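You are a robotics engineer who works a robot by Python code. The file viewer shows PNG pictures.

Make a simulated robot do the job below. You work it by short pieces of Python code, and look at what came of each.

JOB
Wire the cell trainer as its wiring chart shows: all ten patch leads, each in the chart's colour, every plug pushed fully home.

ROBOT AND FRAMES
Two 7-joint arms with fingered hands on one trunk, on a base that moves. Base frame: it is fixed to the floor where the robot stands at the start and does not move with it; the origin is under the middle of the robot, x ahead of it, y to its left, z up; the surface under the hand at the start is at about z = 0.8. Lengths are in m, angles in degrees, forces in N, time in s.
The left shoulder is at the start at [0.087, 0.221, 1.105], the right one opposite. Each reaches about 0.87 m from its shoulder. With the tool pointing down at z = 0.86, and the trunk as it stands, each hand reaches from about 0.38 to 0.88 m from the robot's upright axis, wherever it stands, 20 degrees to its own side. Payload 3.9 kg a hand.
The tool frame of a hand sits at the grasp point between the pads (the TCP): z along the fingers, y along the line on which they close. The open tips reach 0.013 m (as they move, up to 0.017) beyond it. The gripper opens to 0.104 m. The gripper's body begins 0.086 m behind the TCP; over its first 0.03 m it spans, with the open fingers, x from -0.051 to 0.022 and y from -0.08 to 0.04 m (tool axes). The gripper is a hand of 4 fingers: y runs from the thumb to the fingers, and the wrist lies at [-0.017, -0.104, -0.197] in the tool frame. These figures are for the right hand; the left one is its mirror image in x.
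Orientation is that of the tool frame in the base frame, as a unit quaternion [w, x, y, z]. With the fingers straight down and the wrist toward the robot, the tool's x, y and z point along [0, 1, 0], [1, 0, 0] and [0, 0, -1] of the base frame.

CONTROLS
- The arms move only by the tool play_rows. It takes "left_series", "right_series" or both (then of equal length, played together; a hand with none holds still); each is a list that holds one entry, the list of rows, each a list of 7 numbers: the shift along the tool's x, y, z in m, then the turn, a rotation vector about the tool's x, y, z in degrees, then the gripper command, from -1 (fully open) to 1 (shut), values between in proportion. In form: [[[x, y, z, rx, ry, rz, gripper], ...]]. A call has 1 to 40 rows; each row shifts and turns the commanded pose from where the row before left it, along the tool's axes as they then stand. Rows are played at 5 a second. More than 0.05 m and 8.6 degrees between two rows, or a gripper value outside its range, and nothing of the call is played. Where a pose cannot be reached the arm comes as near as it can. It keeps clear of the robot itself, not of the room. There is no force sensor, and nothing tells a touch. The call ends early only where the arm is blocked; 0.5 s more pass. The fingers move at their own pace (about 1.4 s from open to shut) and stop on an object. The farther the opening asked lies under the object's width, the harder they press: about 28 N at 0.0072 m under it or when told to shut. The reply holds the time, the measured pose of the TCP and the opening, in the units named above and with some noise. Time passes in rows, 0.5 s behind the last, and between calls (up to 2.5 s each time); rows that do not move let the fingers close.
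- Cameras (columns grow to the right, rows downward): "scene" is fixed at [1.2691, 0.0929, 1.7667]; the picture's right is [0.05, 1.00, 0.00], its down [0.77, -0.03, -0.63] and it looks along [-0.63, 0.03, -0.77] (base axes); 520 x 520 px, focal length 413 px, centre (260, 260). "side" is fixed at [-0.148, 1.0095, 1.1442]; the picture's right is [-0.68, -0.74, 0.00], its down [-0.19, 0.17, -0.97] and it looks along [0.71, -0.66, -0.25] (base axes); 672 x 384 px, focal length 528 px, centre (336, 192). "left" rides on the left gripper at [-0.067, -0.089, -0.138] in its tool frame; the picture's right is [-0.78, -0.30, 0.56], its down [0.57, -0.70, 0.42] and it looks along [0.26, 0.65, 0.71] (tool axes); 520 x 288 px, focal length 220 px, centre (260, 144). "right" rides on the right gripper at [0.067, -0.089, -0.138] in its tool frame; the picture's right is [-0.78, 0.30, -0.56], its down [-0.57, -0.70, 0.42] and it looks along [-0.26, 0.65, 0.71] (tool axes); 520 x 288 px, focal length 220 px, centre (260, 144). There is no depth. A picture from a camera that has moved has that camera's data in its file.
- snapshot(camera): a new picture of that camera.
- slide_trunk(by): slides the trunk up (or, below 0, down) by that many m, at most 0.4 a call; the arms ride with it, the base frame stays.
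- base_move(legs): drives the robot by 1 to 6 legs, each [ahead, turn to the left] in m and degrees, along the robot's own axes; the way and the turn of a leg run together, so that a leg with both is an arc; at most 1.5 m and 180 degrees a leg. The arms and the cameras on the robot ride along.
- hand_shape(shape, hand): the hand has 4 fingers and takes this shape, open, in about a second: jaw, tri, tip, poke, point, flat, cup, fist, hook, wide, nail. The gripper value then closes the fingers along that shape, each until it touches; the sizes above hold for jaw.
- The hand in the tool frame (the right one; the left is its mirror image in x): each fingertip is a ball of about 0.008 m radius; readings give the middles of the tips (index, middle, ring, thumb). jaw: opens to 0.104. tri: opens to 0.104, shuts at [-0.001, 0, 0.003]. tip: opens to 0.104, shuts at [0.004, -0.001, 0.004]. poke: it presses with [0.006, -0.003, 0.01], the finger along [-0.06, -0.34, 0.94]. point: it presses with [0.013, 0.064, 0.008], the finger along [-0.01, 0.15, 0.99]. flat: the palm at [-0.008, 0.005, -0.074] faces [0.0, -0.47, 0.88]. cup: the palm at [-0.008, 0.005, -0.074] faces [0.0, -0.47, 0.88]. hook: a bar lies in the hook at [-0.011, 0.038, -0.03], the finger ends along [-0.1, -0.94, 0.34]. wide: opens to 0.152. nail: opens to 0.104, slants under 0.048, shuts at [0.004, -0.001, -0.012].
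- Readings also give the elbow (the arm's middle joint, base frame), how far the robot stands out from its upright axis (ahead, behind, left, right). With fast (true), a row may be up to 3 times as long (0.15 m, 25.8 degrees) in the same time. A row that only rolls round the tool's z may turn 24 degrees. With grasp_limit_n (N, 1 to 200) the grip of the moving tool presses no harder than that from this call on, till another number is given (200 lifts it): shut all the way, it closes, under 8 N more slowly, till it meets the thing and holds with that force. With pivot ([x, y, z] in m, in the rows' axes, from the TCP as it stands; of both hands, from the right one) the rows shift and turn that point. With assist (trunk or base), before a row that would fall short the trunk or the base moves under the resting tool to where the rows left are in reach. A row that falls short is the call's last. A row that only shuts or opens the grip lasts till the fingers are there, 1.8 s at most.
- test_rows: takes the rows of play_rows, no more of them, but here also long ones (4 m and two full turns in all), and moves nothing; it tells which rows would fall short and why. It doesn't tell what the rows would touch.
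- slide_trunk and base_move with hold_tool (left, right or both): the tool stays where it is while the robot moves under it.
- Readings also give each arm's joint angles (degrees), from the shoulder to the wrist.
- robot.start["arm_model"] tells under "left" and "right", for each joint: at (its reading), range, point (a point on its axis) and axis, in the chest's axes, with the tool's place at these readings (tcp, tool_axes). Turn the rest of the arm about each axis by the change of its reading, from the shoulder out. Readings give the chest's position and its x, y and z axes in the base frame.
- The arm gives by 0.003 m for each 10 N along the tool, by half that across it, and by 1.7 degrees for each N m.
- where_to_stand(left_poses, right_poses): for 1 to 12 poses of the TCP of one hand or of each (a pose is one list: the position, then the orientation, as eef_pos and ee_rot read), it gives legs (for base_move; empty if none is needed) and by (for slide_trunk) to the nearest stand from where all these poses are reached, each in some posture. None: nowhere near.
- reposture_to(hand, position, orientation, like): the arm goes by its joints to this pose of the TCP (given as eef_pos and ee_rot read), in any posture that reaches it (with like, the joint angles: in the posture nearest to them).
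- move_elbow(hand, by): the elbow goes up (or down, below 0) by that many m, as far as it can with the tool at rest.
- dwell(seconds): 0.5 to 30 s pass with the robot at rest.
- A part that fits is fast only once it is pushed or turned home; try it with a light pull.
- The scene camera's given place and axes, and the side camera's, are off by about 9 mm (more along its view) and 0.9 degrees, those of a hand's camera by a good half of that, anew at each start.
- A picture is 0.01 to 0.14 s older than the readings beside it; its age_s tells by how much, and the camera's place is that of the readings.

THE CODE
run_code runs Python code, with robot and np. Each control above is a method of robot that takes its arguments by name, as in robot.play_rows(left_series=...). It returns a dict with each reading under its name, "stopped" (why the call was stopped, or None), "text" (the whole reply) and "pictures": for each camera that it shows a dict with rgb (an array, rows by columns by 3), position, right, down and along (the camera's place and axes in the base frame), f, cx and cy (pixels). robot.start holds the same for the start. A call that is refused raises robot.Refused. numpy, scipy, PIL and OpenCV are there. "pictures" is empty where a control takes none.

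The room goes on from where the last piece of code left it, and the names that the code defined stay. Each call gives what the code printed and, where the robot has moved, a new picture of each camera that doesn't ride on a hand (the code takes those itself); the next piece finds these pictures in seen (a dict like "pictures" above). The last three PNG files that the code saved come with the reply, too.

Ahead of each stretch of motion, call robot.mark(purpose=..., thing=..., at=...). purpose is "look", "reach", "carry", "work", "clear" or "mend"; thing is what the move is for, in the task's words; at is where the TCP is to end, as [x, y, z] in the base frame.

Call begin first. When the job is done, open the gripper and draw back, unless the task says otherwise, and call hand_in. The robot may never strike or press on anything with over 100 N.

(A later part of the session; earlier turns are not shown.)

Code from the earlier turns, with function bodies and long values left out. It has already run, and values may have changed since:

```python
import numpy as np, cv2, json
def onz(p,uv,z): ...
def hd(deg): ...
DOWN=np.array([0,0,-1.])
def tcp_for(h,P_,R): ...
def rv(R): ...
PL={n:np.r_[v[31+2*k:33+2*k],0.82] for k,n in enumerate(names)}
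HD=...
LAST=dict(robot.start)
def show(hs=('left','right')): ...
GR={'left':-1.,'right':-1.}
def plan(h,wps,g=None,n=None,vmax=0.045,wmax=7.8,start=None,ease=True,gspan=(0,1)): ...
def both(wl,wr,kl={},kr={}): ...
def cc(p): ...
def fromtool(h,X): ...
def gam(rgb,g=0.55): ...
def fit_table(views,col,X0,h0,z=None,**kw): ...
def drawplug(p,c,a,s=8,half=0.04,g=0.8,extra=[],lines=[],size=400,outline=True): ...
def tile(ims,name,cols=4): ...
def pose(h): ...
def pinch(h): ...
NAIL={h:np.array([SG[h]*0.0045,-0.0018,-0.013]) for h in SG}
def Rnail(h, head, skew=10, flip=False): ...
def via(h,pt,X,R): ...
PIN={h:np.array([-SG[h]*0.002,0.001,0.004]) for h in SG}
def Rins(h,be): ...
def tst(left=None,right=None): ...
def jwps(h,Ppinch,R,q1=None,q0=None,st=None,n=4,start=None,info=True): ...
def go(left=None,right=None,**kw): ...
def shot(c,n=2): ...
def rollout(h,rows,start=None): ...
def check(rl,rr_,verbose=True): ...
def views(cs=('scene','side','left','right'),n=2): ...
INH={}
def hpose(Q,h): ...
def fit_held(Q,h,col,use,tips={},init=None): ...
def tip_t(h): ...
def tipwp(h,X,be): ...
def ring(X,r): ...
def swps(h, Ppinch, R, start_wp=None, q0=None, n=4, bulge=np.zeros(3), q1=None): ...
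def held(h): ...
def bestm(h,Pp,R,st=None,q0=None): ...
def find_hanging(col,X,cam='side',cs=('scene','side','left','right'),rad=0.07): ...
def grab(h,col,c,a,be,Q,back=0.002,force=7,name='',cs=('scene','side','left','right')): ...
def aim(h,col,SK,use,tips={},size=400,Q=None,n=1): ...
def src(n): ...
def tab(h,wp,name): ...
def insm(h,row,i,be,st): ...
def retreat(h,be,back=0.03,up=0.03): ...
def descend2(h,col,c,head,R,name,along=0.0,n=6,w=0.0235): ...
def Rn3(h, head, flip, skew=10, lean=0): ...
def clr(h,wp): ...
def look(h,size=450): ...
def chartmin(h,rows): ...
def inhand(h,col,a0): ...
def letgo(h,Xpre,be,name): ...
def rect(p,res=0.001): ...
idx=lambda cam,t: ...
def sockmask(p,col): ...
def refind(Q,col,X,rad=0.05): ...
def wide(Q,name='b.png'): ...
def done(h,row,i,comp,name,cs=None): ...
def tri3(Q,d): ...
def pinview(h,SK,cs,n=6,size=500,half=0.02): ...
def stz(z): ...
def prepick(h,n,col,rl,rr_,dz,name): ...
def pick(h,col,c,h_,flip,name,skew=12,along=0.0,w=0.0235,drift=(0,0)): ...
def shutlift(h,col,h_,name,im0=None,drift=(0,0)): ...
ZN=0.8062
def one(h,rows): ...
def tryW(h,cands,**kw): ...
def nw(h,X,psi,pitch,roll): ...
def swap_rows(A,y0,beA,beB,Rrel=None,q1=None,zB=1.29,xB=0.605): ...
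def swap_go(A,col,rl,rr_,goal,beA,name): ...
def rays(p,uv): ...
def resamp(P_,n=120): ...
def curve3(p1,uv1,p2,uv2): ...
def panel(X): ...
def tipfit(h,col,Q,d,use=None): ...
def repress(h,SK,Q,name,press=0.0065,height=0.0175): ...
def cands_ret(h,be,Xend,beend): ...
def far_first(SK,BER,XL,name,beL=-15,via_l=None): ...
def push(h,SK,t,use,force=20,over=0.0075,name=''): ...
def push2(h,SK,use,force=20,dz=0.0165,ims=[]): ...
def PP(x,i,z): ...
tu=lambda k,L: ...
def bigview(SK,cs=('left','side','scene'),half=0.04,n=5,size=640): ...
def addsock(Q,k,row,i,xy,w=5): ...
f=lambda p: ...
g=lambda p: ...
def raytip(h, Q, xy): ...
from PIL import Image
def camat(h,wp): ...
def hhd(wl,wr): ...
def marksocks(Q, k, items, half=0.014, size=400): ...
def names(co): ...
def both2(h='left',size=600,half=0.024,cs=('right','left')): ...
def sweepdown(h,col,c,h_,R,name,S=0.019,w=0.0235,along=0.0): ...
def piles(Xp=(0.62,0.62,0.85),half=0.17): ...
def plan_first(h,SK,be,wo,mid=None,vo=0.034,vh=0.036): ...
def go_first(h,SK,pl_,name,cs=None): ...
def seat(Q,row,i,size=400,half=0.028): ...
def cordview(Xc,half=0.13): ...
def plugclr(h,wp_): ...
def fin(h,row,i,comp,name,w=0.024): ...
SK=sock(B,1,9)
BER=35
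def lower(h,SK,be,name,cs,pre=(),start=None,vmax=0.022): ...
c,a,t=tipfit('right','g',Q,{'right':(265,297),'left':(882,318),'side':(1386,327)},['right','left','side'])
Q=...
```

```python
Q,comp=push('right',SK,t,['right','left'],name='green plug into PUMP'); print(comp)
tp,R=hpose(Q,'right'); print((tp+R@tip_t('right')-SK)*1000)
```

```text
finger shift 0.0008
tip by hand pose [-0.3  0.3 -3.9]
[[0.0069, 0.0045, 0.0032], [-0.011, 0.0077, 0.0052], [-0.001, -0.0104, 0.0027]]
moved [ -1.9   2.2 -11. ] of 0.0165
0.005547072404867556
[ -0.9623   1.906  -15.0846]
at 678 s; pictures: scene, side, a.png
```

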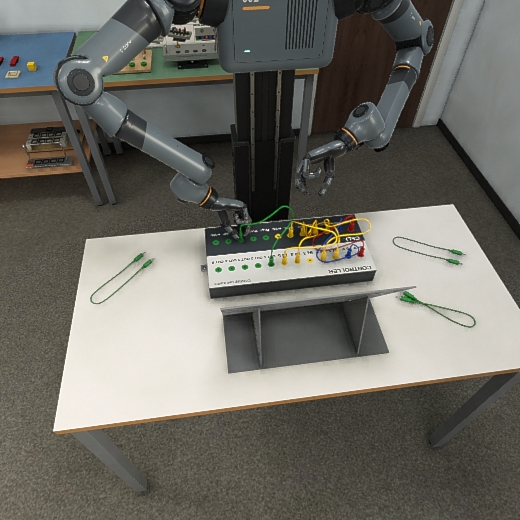

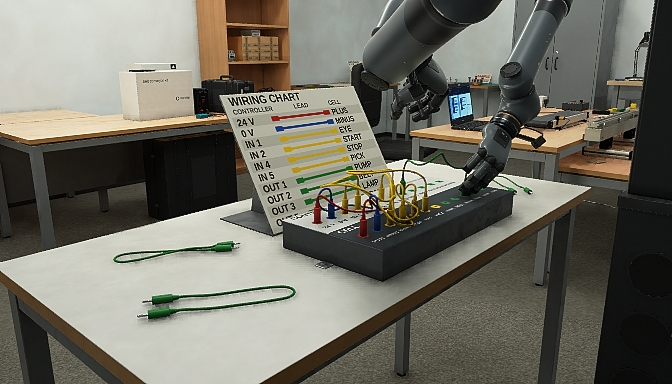

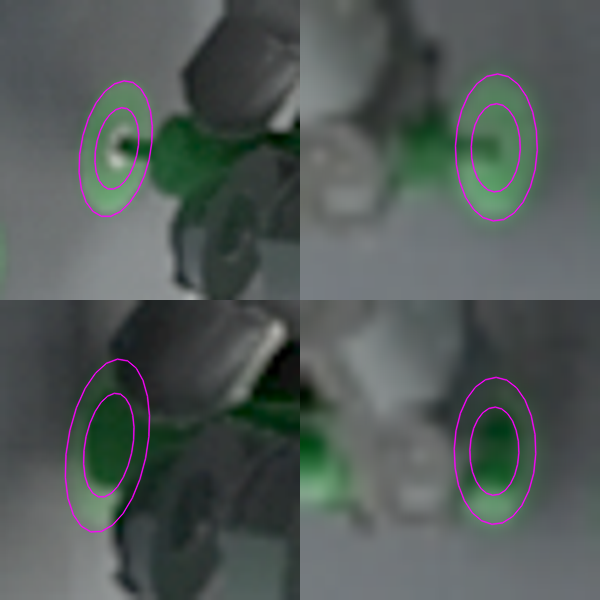

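```python
Q=fin('right',1,9,comp,'green plug in PUMP')
Qs=views(('scene','side'),n=5); V2=[Qs['scene'],Qs['side']]; ims=[]
def ontable(q,uv): return onz(q,np.array(uv,float),0.807)
for n_,uv,h0 in (('gB1',(453,262),55),('gB2',(457,252),55),('gC1',(408,295),-130),('gC2',(407,299),-110)):
    X_=ontable(Qs['scene'],uv); c,h_=fit_table(V2,'g',X_,h0); print(n_,X_,c,round(h_,1)); PL[n_],HD[n_]=c,h_
    ims+=[drawplug(v,c,hd(h_),half=0.04,size=350) for v in V2]
tile(ims,'b.png',4)
for n_ in ('gB1','gB2'):
  for fl in (False,True):
    for sk in (-12,0,12):
        w_=via('left',NAIL['left'],np.r_[PL[n_][:2],ZN],Rnail('left',HD[n_],sk,fl)); R=w_[1]
        print(n_,fl,sk,'psi %.0f'%np.degrees(np.arctan2(R[1,1],R[0,1])),[bestm('left',*w_,st=stz(z_)) for z_ in (1.3,1.37,1.44)])
```

```text
rose [ 1.  -2.1  1.6] 0.025
t 680.2 stand [0.1455 0.171  5.5664 1.4459]
left pinch [0.4472 0.2726 1.0412] a [ 0.004 -0.001 -1.   ] n [ 0.966 -0.257  0.004] w 0.0246 q [-30.  50. -27. 124. -98.  31.  47.]
right pinch [0.4383 0.0744 0.8722] a [-0.118 -0.162 -0.98 ] n [ 0.804  0.564 -0.19 ] w 0.025 q [  42.   63. -109.  115.  122.    8. -139.]
gB1 [0.5135 0.7226 0.807 ] [0.5108 0.7269 0.807 ] 66.3
gB2 [0.4741 0.7491 0.807 ] [0.4737 0.7489 0.807 ] 65.6
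gC1 [0.6288 0.5504 0.807 ] [0.6365 0.5489 0.807 ] -124.0
gC2 [0.6424 0.5437 0.807 ] [0.6403 0.5462 0.807 ] -100.8
gB1 False -12 psi 144 [([28, 63, -52, 62, -124, 90, -35], 25), ([25, 49, -40, 45, -139, 85, -42], 25), ([37, 35, -88, 31, 73, -68, 154], 16)]
gB1 False 0 psi 156 [([34, 62, -60, 54, -113, 90, -29], 25), ([27, 44, -32, 36, -142, 89, -38], 21), (None, -1)]
gB1 False 12 psi 168 [([39, 61, -68, 46, -102, 90, -23], 25), ([26, 24, -4, 35, 11, -96, 153], 19), (None, -1)]
gB1 True -12 psi -36 [([-4, 62, -20, 55, -56, 51, 82], 40), ([9, 58, -48, 40, -30, 46, 65], 25), (None, -1)]
gB1 True 0 psi -24 [([-9, 64, -20, 62, -54, 40, 92], 47), ([-1, 53, -24, 45, -52, 41, 80], 30), ([10, 37, 0, 37, 89, -48, -88], 22)]
gB1 True 12 psi -12 [([-14, 63, -16, 67, -61, 31, 107], 52), ([-5, 54, -24, 52, -52, 30, 92], 37), ([13, 54, -72, 40, 16, 26, 53], 25)]
gB2 False -12 psi 144 [([17, 66, -40, 67, -129, 90, -38], 25), ([19, 54, -40, 51, -137, 83, -42], 27), ([20, 35, -44, 38, 35, -76, 148], 23)]
gB2 False 0 psi 156 [([25, 66, -52, 60, -117, 89, -30], 26), ([20, 49, -32, 44, -139, 88, -38], 25), ([36, 35, -88, 26, 82, -69, 155], 11)]
gB2 False 12 psi 168 [([29, 65, -56, 53, -109, 90, -25], 25), ([23, 45, -24, 34, -142, 90, -35], 19), (None, -1)]
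gB2 True -12 psi -36 [([-9, 64, -20, 55, -50, 52, 76], 40), ([6, 61, -52, 40, -22, 48, 58], 25), (None, -1)]
gB2 True 0 psi -24 [([-14, 64, -16, 61, -51, 43, 86], 46), ([-4, 55, -24, 44, -46, 44, 74], 29), ([9, 38, 8, 34, 87, -53, -95], 19)]
gB2 True 12 psi -12 [([-19, 66, -16, 67, -50, 32, 97], 47), ([-9, 56, -24, 52, -43, 32, 84], 37), ([12, 56, -76, 40, 24, 30, 47], 25)]
at 680 s; pictures: scene, side, a.png, b.png
```

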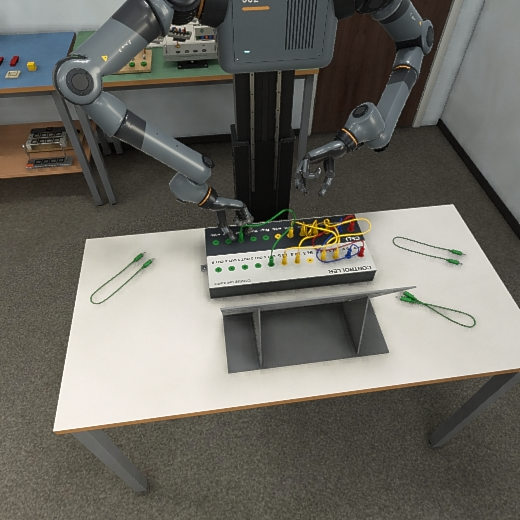

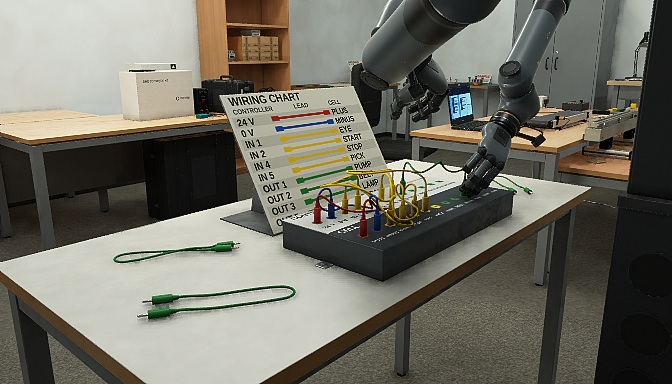

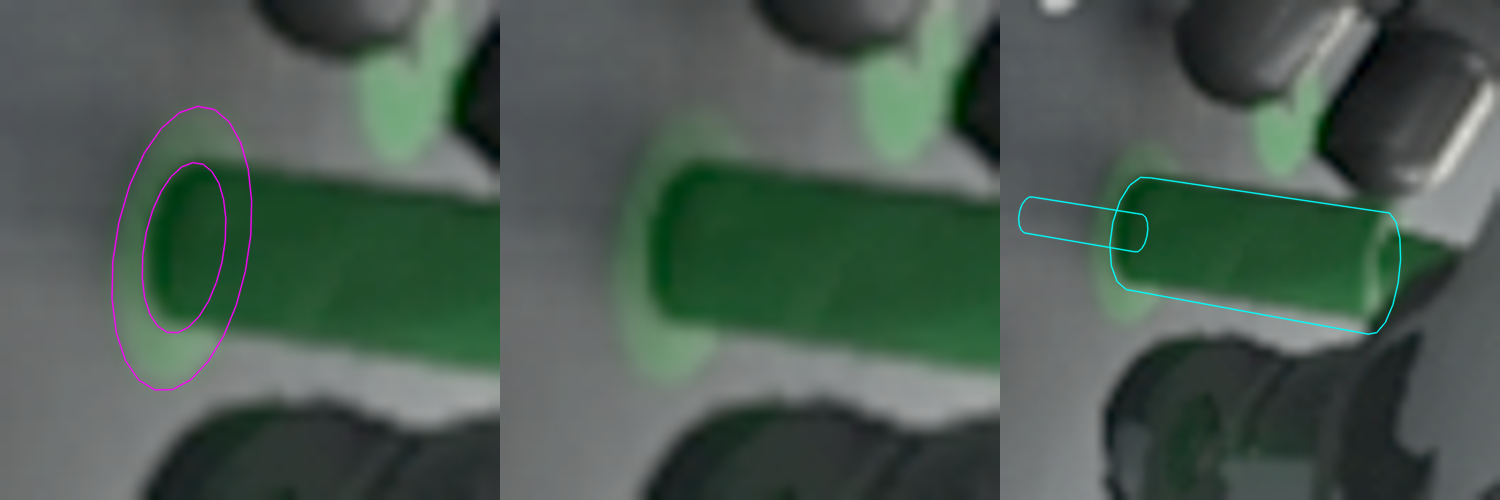

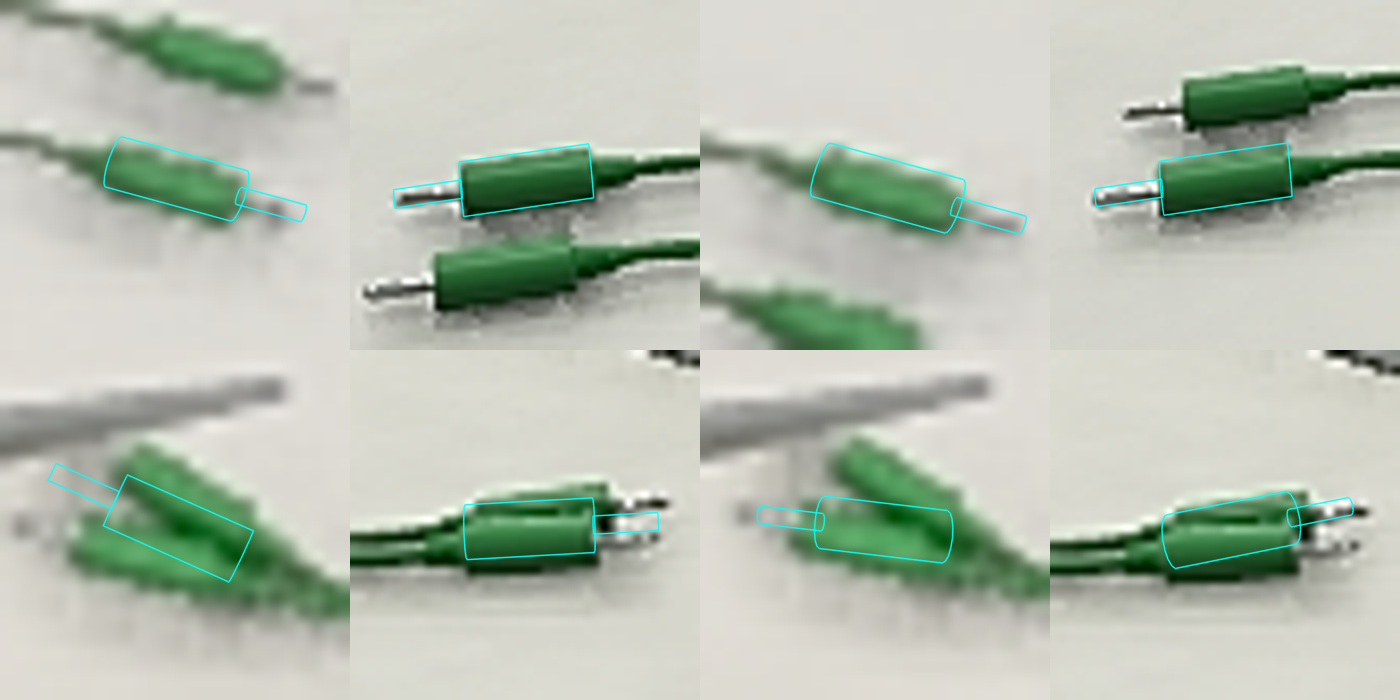

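```python
P_=pinch('right'); R=pose('right')[1]; n_=hd(BER)
wh=via('right',NAIL['right'],PL['gD2']+[0,0,0.045],Rnail('right',HD['gD2'],12)); print([bestm('right',*via('right',NAIL['right'],np.r_[PL['gD2'][:2],ZN],wh[1]),st=stz(z_)) for z_ in (1.37,1.44)])
Wj=jwps('right',*wh,n=4,info=False)
Wr=[(P_+[0,0,0.012]-n_*0.008,R),(P_-n_*0.032+[0,0,0.04],R),(np.array([0.41,0.0,0.965]),Wj[0][1])]
XW=np.array([0.555,0.21,1.125])
Wl=[(XW,Rins('left',-20))]
rl,rr_=both(Wl,Wr,dict(vmax=0.03),dict(vmax=0.026)); hh,env,dd=check(rl,rr_); print(tst(rl,rr_))
robot.mark(purpose='clear',thing='green plug in PUMP',at=tcp_for('right',*Wr[-1]).tolist())
r=go(rl,rr_); show()
Wr=swps('right',*wh,n=4,bulge=np.array([0,-0.02,0.035])); rr_=plan('right',Wr,vmax=0.036); print(check([],rr_)[:2],tst(None,rr_)); print([np.round(p_,3).tolist() for p_,_ in rollout('right',rr_)])
Q=cordview([0.50,0.14,0.92])
```

```text
[([38, 85, -120, 101, 89, 29, -20], 27), ([32, 70, -120, 84, 89, 34, -15], 27)]
rows 7 hand-hand min 0.138 env min 0.012 tcp dist 0.262..0.303 end 0.303
ok
t 682.1 stand [0.1452 0.1712 5.5778 1.4422]
left pinch [0.5571 0.2106 1.124 ] a [-0.005  0.003 -1.   ] n [ 0.939 -0.345 -0.006] w 0.0246 q [   1.   40.  -28.  121. -111.   51.   77.]
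right pinch [0.4099 0.0006 0.9639] a [-0.368 -0.126 -0.921] n [ 0.901  0.194 -0.387] w 0.0245 q [  58.   85. -123.  137.  147.   15. -140.]
right goal q [  36.   79. -120.   95.   89.   31.  -18.]
rows 11 hand-hand min 0.167 env min 0.019 tcp dist 0.315..0.546 end 0.546
(np.float64(0.16739813429504188), np.float64(0.018968407721672426)) ok
[[0.409, -0.018, 0.966], [0.414, -0.045, 0.965], [0.419, -0.073, 0.961], [0.424, -0.099, 0.956], [0.429, -0.126, 0.945], [0.435, -0.152, 0.932], [0.441, -0.177, 0.915], [0.447, -0.2, 0.894], [0.453, -0.222, 0.868], [0.458, -0.236, 0.849], [0.46, -0.243, 0.839]]
at 682 s; pictures: scene, side, a.png, b.png
```

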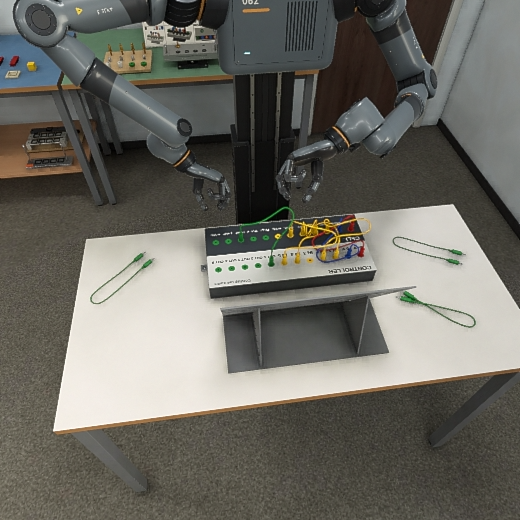

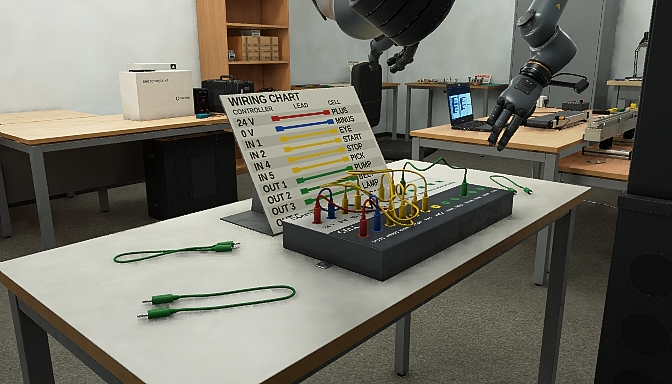

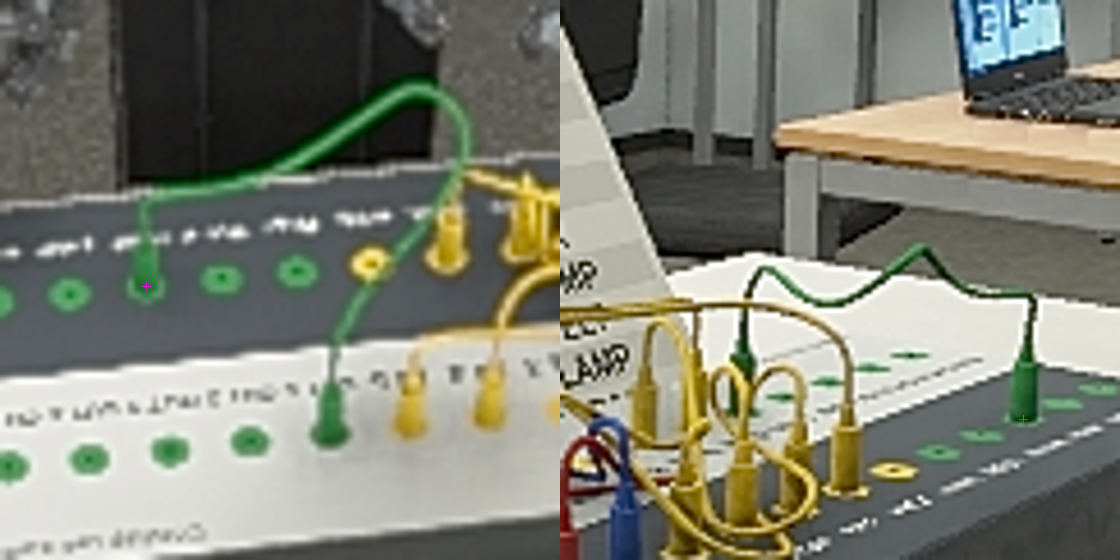

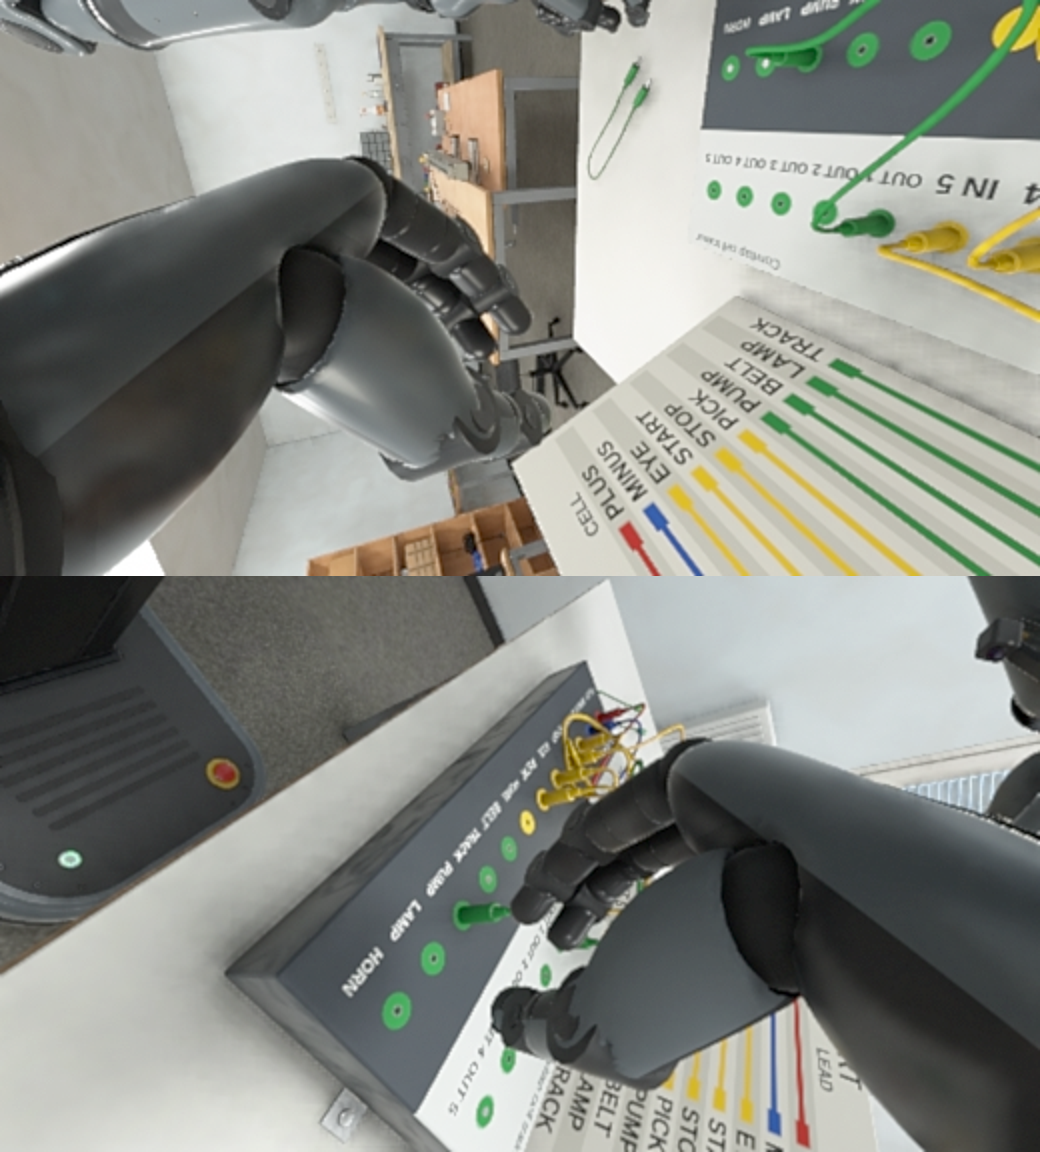

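```python
def cordpts(Q,Xc,half,size,d):
    out={}
    for n_,(k,pts) in enumerate(d.items()):
        drawplug(Q[k],np.array(Xc),DOWN,half=half,size=size,outline=False); out[k]=(np.array(pts,float)-[size*n_,0]+0.5)/drawplug.s+drawplug.box[:2]
    return out
U=cordpts(Q,[0.50,0.14,0.92],0.13,560,{'scene':[(146,240),(146,205),(160,193),(230,185),(280,165),(350,120),(415,90),(450,103),(468,150),(445,205),(390,270),(345,325),(333,360),(331,385)],
 'side':[(1028,340),(1032,305),(1015,295),(965,290),(945,272),(922,250),(900,265),(865,290),(830,304),(795,290),(765,268),(750,290),(745,320),(744,342)]})
C3=curve3(Q['scene'],U['scene'],Q['side'],U['side'])
for X_ in C3[::max(1,len(C3)//24)]: print(np.round(panel(X_[:3]),1),round(X_[3]*1000,1))
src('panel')
```

```text
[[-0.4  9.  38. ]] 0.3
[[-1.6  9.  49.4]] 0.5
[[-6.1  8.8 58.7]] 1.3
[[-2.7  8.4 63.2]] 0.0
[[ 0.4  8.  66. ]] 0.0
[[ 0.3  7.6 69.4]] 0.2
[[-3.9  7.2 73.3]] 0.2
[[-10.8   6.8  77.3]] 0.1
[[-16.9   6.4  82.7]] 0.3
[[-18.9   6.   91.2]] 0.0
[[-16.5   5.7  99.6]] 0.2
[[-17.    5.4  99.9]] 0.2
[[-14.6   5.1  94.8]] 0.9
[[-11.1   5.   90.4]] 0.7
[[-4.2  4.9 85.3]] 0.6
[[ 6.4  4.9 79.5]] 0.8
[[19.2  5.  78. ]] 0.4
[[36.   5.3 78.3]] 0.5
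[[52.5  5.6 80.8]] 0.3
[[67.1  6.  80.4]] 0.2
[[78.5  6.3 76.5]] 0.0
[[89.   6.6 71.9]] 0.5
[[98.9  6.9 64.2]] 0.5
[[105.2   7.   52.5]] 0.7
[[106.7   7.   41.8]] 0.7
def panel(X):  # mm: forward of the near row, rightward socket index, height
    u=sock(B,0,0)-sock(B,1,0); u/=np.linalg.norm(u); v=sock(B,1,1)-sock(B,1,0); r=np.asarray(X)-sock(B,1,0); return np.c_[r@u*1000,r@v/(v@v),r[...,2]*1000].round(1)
at 682 s; pictures: none, as the robot has not moved
```

```python
c,h_=prepick('right','gD2','g',None,rr_,0,'second green lead')
q=cc(shot('right',3)); c_2,h_2=fit_table([q],'g',PL['gD1'],HD['gD1']); print(c_2,h_2,'lateral',(c_2-c)@hd(h_-90),'along',(c_2-c)@hd(h_))
```

```text
t 686.2 stand [0.1452 0.171  5.5778 1.4422]
left pinch [0.5574 0.2108 1.1237] a [-0.005  0.003 -1.   ] n [ 0.939 -0.345 -0.006] w 0.0246 q [   1.   40.  -28.  121. -111.   51.   77.]
right pinch [ 0.4599 -0.2434  0.8365] a [-0.452  0.588 -0.671] n [ 0.405 -0.535 -0.742] w 0.0279 q [  20.   82. -100.   96.   82.   24.  -18.]
[ 0.4561 -0.2391  0.807 ] 139.83541673000423 was [ 0.4554 -0.2402  0.807 ] 139.60015329800027
[ 0.4822 -0.2088  0.807 ] 138.7345843920949 lateral 0.03994158617939098 along -0.00039223499925876177
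at 686 s; pictures: scene, side, a.png
```

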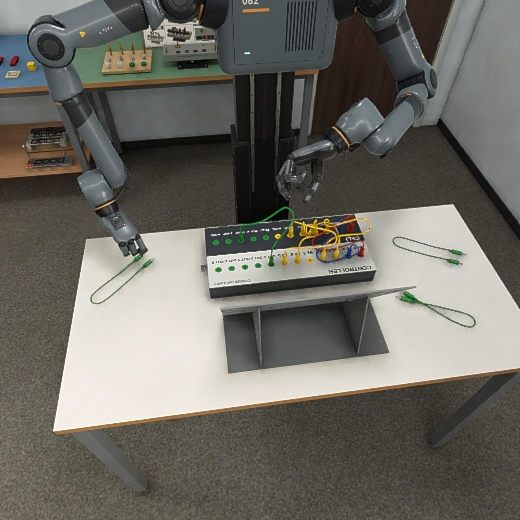

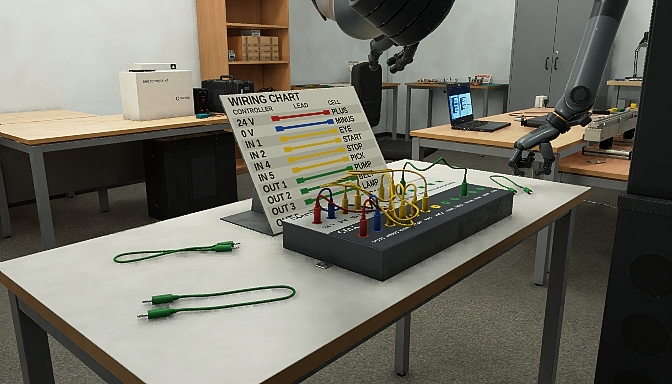

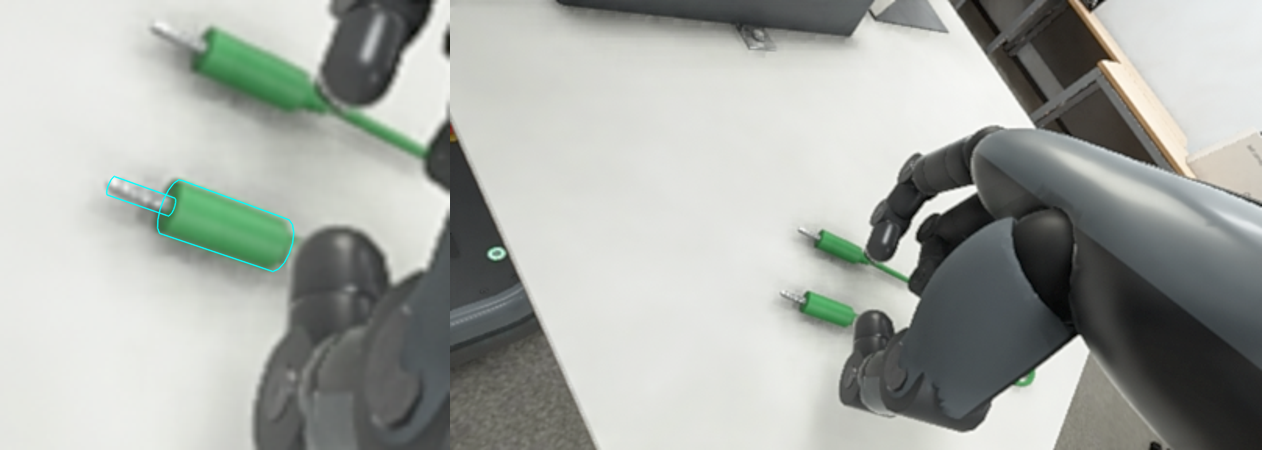

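```python
ok=pick('right','g',c,h_,False,'second green lead',skew=12,along=-0.002); print(ok); show()
```

```text
rows 6 hand-hand min 0.402 env min -0.027 tcp dist 0.549..0.571 end 0.571
w 0.0235 [[0.0093, 0.016, -0.0142], [0.0015, -0.0212, -0.0123]] tip z [0.8171 0.8142] nail z 0.8154 err tool [ 4.1 -7.5 -0.5] head -0.4
give [-1.67 -0.11 -0.02]
NOT SHUT
False
t 687.8 stand [0.1434 0.1726 5.5378 1.4429]
left pinch [0.5557 0.2123 1.1249] a [-0.003  0.001 -1.   ] n [ 0.938 -0.346 -0.003] w 0.0246 q [   0.   40.  -28.  121. -111.   50.   77.]
right pinch [ 0.4669 -0.244   0.7985] a [-0.44   0.598 -0.67 ] n [ 0.429 -0.516 -0.741] w 0.0235 q [  19.   73. -101.   84.   76.   29.  -10.]
at 688 s; pictures: scene, side, a.png
```

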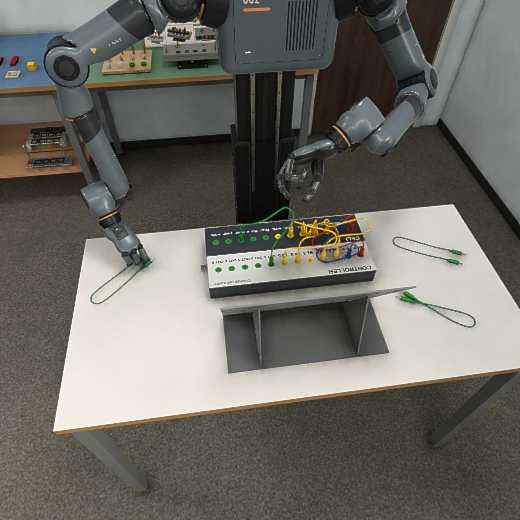

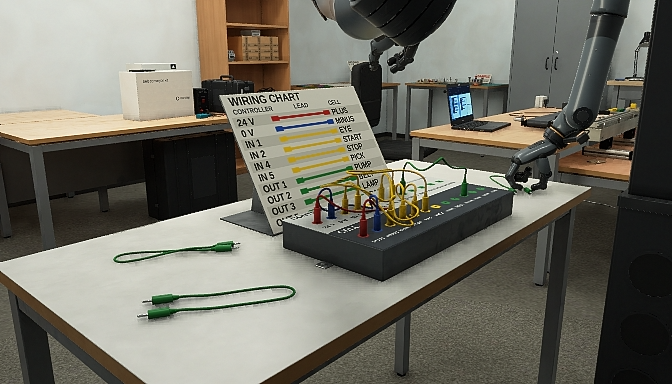

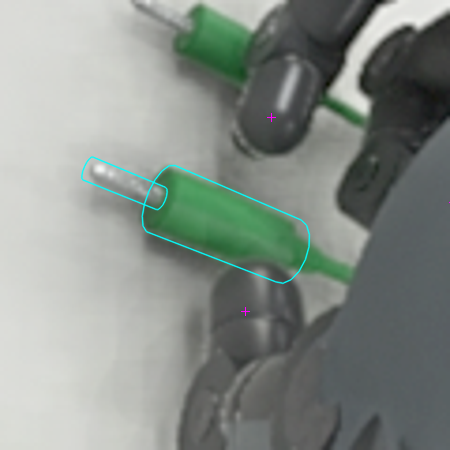

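```python
Rp=Rnail('right',h_,skew=12); u=Rp[:,1]
pts=np.array([(0,0),(-0.002,0.011),(-0.007,0.0095),(-0.0115,0.0058),(-0.0155,0.0017),(-0.018,0)]); D=np.diff(pts,axis=0)
rows=[[0,float(a_),float(-b_),0,0,0,GR['right']] for a_,b_ in D]
robot.mark(purpose='mend',thing='second green lead: slide off the twin plug',at=(pose('right')[0]-u*0.02-[0,0,0.009]).tolist())
r=go(None,rows); q=cc(shot('right',3)); ft=fromtool('right',r['right_fingertips'])
c2,h2=fit_table([q],'g',c-u*0.012,h_+4,wd=0.15); e=pose('right')[1].T@(c2-fromtool('right',NAIL['right']))
print(np.array(r['right_fingertips'])[[0,3]].tolist(),'tip z',ft[[0,3],2],'nail z',fromtool('right',NAIL['right'])[2].round(4),'err tool',(e*1000).round(1),'head',round(h2,1),'give',np.degrees(rv(Rp.T@pose('right')[1])).round(2))
im0=drawplug(q,c2,hd(h2),half=0.05,size=450,g=0.55,extra=ft); tile([im0,np.array(Image.fromarray(gam(q['rgb'],0.7)).resize((812,450)))],'a.png')
```

```text
[[0.0083, 0.0156, -0.0141], [0.0001, -0.0167, -0.0148]] tip z [0.8067 0.8074] nail z 0.8056 err tool [-0.1  1.5 -1.3] head 145.3 give [ 0.04 -0.08 -0.03]
at 690 s; pictures: scene, side, a.png
```

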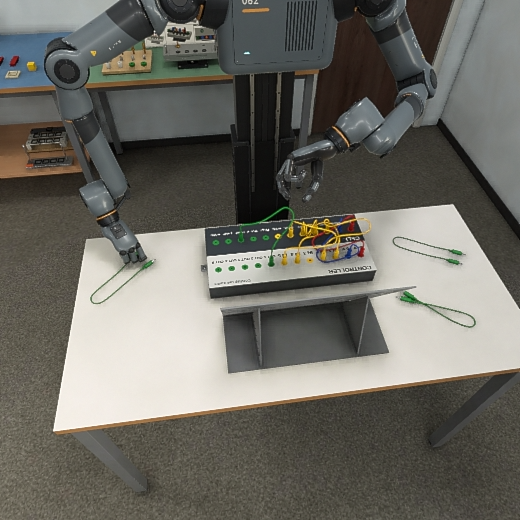

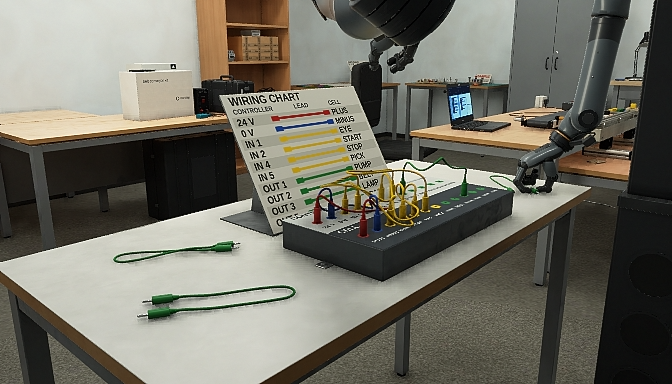

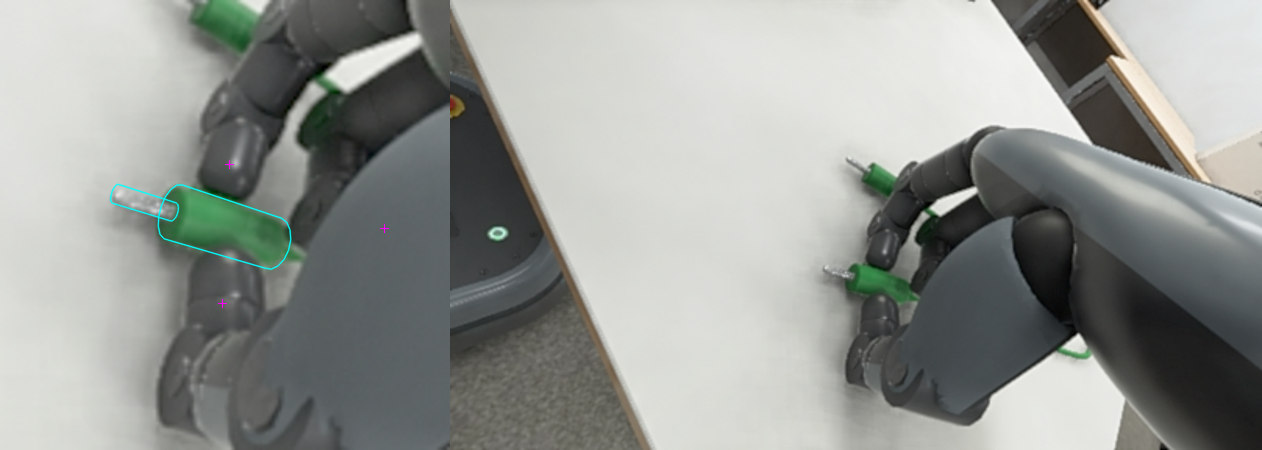

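```python
ok=shutlift('right','g',h2,'second green lead',im0); print(ok); show()
```

```text
right w 0.0129 tips apart 0.0246
[[0.0082, 0.01, -0.0142], [0.001, -0.0135, -0.0143]] z [0.8085 0.8086]
plug in tool [ 3.6 -0.4 -9.7] [ 0.92 -0.37 -0.09]
right w 0.0083 tips apart 0.0235
right w 0.0083 tips apart 0.0235
True
t 692.7 stand [0.1468 0.1712 5.5721 1.442 ]
left pinch [0.5566 0.2105 1.1236] a [-0.004  0.005 -1.   ] n [ 0.938 -0.346 -0.006] w 0.0246 q [   1.   40.  -28.  121. -111.   51.   77.]
right pinch [ 0.4501 -0.2556  0.8153] a [-0.456  0.586 -0.67 ] n [ 0.411 -0.53  -0.742] w 0.0083 q [  19.   78. -102.   89.   78.   28.  -13.]
at 693 s; pictures: scene, side, a.png
```

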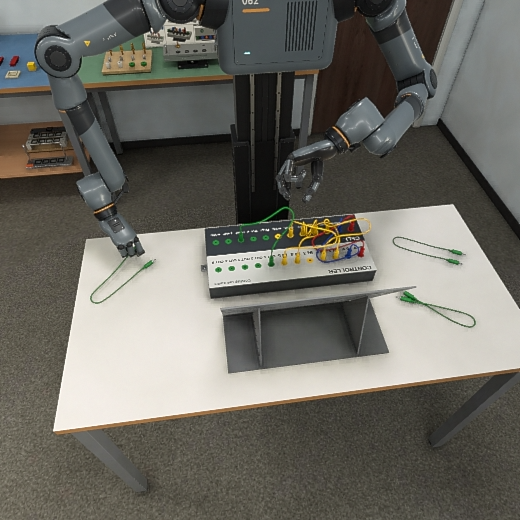

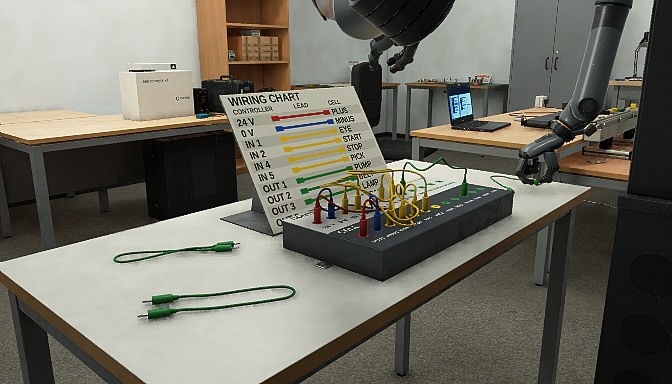

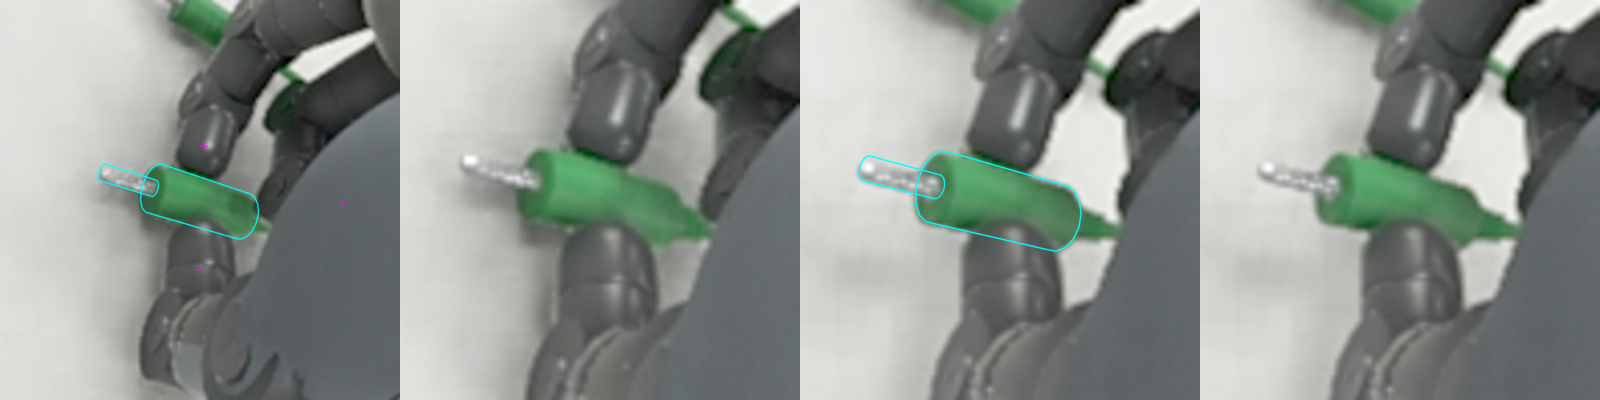

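```python
cands=[[nw('right',[0.465,-0.26,0.885],p0,1,-15),nw('right',[x1,-0.26,0.97],p1,3,-38),nw('right',[x2,-0.25,1.10],p2,8,-55),nw('right',[x3,-0.21,1.26],p3,10,-62)] for p0,p1,p2,p3,x1,x2,x3 in ((30,20,18,25,0.49,0.53,0.57),(25,10,10,22,0.49,0.53,0.57),(20,0,0,15,0.49,0.53,0.58),(32,28,28,32,0.50,0.55,0.6))]
W,rows=tryW('right',cands,vmax=0.024,wmax=6); print(len(rows),[bestm('right',*w_) for w_ in W])
robot.mark(purpose='carry',thing='second green lead',at=tcp_for('right',*W[-1]).tolist())
r=go(None,rows); held('right'); show()
ims=inhand('right','g',pose('right')[1]@np.array([0.94,-0.33,0])); tile(ims,'a.png')
```

```text
22 [([24, 84, -108, 87, 53, 36, 27], 39), ([26, 88, -108, 81, 38, 56, 64], 39), ([27, 98, -100, 84, 30, 72, 84], 43), ([34, 111, -88, 94, 19, 77, 105], 36)]
right w 0.0082 tips apart 0.0236
t 697.4 stand [0.1451 0.1726 5.5778 1.443 ]
left pinch [0.5567 0.2104 1.1235] a [-0.005  0.006 -1.   ] n [ 0.938 -0.346 -0.006] w 0.0246 q [   0.   40.  -28.  121. -111.   50.   77.]
right pinch [ 0.5705 -0.1979  1.2462] a [-0.453  0.826  0.335] n [ 0.007  0.379 -0.925] w 0.0082 q [  55.  111. -109.   93.   18.   77.  105.]
plug in tool [  4.7  -1.4 -10.4] [ 0.9  -0.36 -0.25]
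right w 0.0082 tips apart 0.0236
at 702 s; pictures: scene, side, a.png
```

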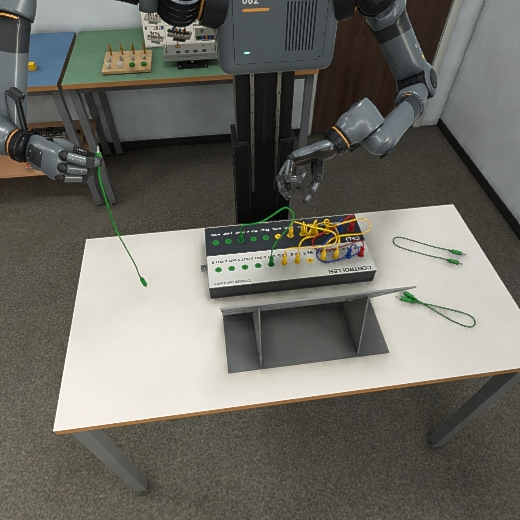

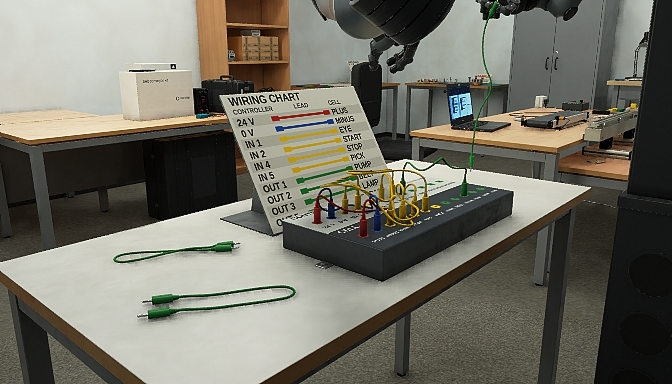

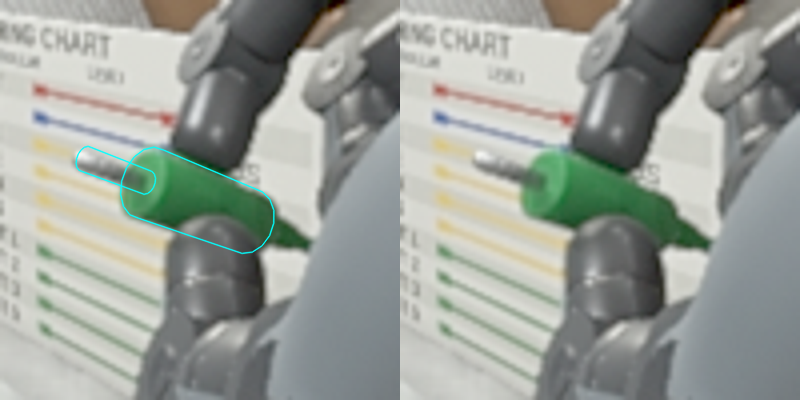

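```python
XH=np.array([0.645,0.16,1.46])
cands=[[nw('right',[0.60,-0.13,1.36],p1,10,-62),nw('right',[0.63,0.0,1.435],p2,10,-62),nw('right',XH,p3,10,-62)] for p1,p2,p3 in ((30,40,50),(28,35,42),(32,45,58))]
W,rows=tryW('right',cands,vmax=0.028,wmax=6); print(len(rows),check([],rows)[:2])
robot.mark(purpose='carry',thing='second green lead',at=tcp_for('right',*W[-1]).tolist())
r=go(None,rows); held('right'); show()
Q,c,a,ims=find_hanging('g',XH+[0.02,0,-0.385],cs=('scene','side','left')); tile(ims,'a.png')
```

```text
rows 18 hand-hand min 0.231 env min 0.225 tcp dist 0.340..0.429 end 0.340
18 (np.float64(0.2311821375108625), np.float64(0.22487640040136525))
right w 0.0072 tips apart 0.0222
t 708.5 stand [0.1468 0.1706 5.5778 1.4421]
left pinch [0.5569 0.2105 1.1234] a [-0.005  0.005 -1.   ] n [ 0.938 -0.346 -0.006] w 0.0246 q [   1.   40.  -28.  121. -111.   51.   77.]
right pinch [0.6402 0.172  1.4467] a [-0.754  0.561  0.341] n [-0.161  0.346 -0.924] w 0.0072 q [ 86.  80. -89. 102.   2.  53. 150.]
settled after 10
score 2.66 [0.6812 0.1741 1.0692] [-0.034   0.0359 -0.9988]
at 712 s; pictures: scene, side, a.png
```

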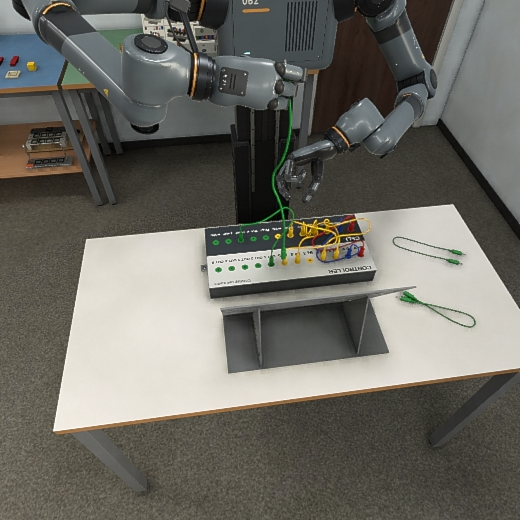

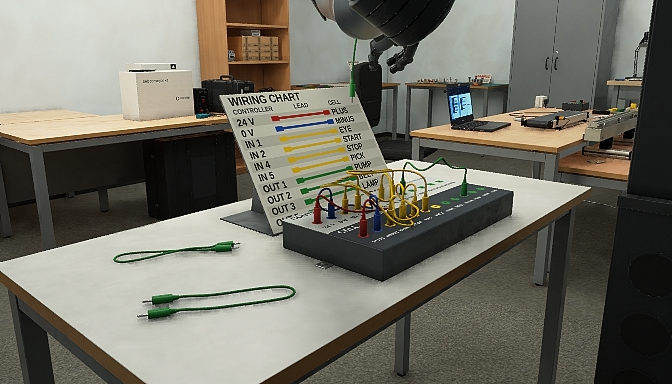

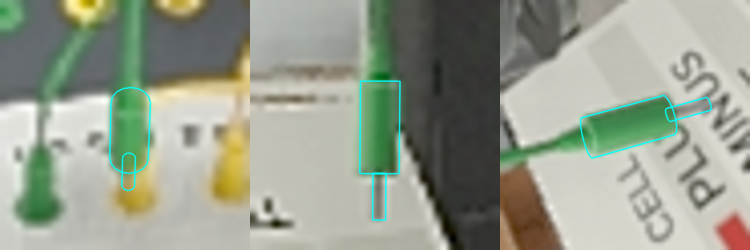

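```python
Q,ok=grab('left','g',c,a,-20,Q,back=0.003,name='hanging plug of the second green lead',cs=('scene','side','left')); print(ok); held('right'); show()
if ok: rl,rr_,goal,ok2=swap_rows('right',0.16,30,-20,xB=0.615,zB=1.30); print(ok2)
```

```text
w 0.0349 err tool [ 1.4 -2.4  1.2] n 1.8 a [-0.027  0.068 -0.997]
0.0006 [[-0.0064, 0.0032, 0.0032], [0.0109, 0.0095, 0.0038], [-0.0017, -0.0105, 0.0025]]
left c [ 0.7 -0.2  7.6] alpha 74.0 ay 2.7 grip above base 18.1 tip [-6.9  1.1 34.2] a_w [ 0.453 -0.195 -0.87 ]
False
right w 0.0067 tips apart 0.0243
t 716.3 stand [0.147  0.1706 5.5778 1.4421]
left pinch [0.6853 0.1746 1.0718] a [-0.033  0.034 -0.999] n [ 0.94  -0.338 -0.043] w 0.0006 q [  20.   25.  -33.   89. -109.   50.   70.]
right pinch [0.6403 0.172  1.4467] a [-0.754  0.561  0.341] n [-0.161  0.346 -0.924] w 0.0067 q [ 86.  80. -89. 102.   2.  53. 150.]
at 716 s; pictures: scene, side, a.png
```

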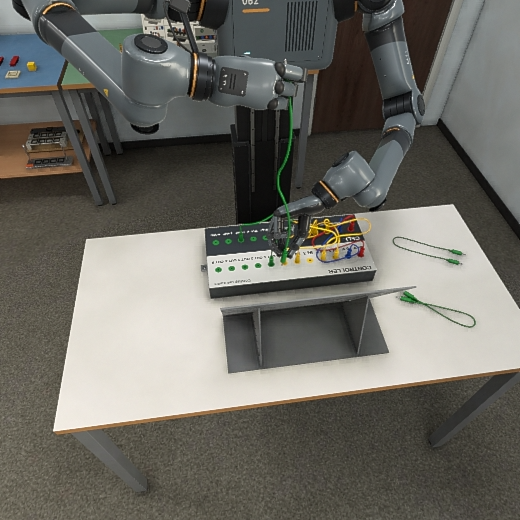

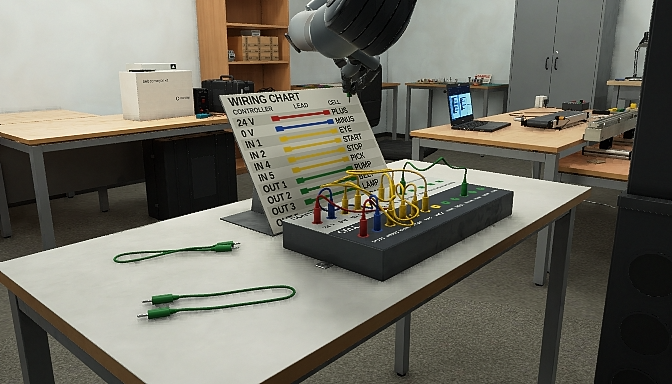

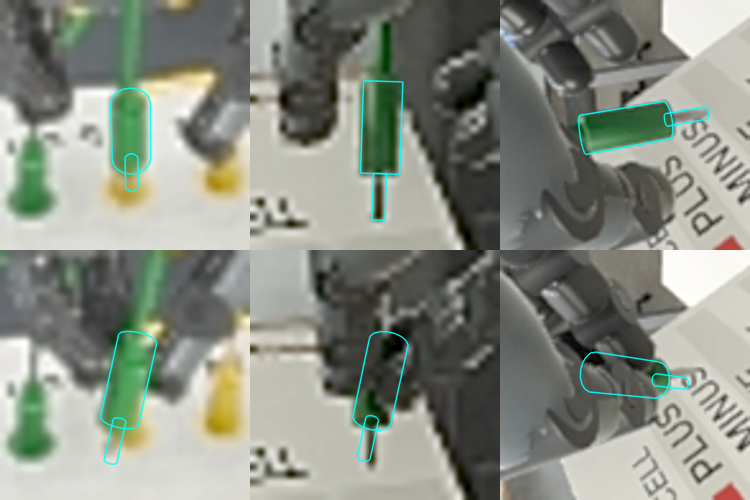

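```python
Q=views(('scene','side','left'),n=3); tp,R=hpose(Q,'left'); Xc=tp+R@(PIN['left']+[-0.005,0,0.012]); aim.box={}; ims=[]
for k in Q:
    ims.append(drawplug(Q[k],Xc,DOWN,half=0.028,g=0.5,size=560,outline=False)); aim.box[k]=(drawplug.box,drawplug.s,560*(len(ims)-1))
tile(ims,'a.png'); print(np.array(LAST['left_fingertips']))
```

```text
[[-0.0064  0.0032  0.0032]
 [ 0.0109  0.0095  0.0038]
 [ 0.0302 -0.0069 -0.0601]
 [-0.0017 -0.0105  0.0025]]
at 716 s; pictures: a.png
```

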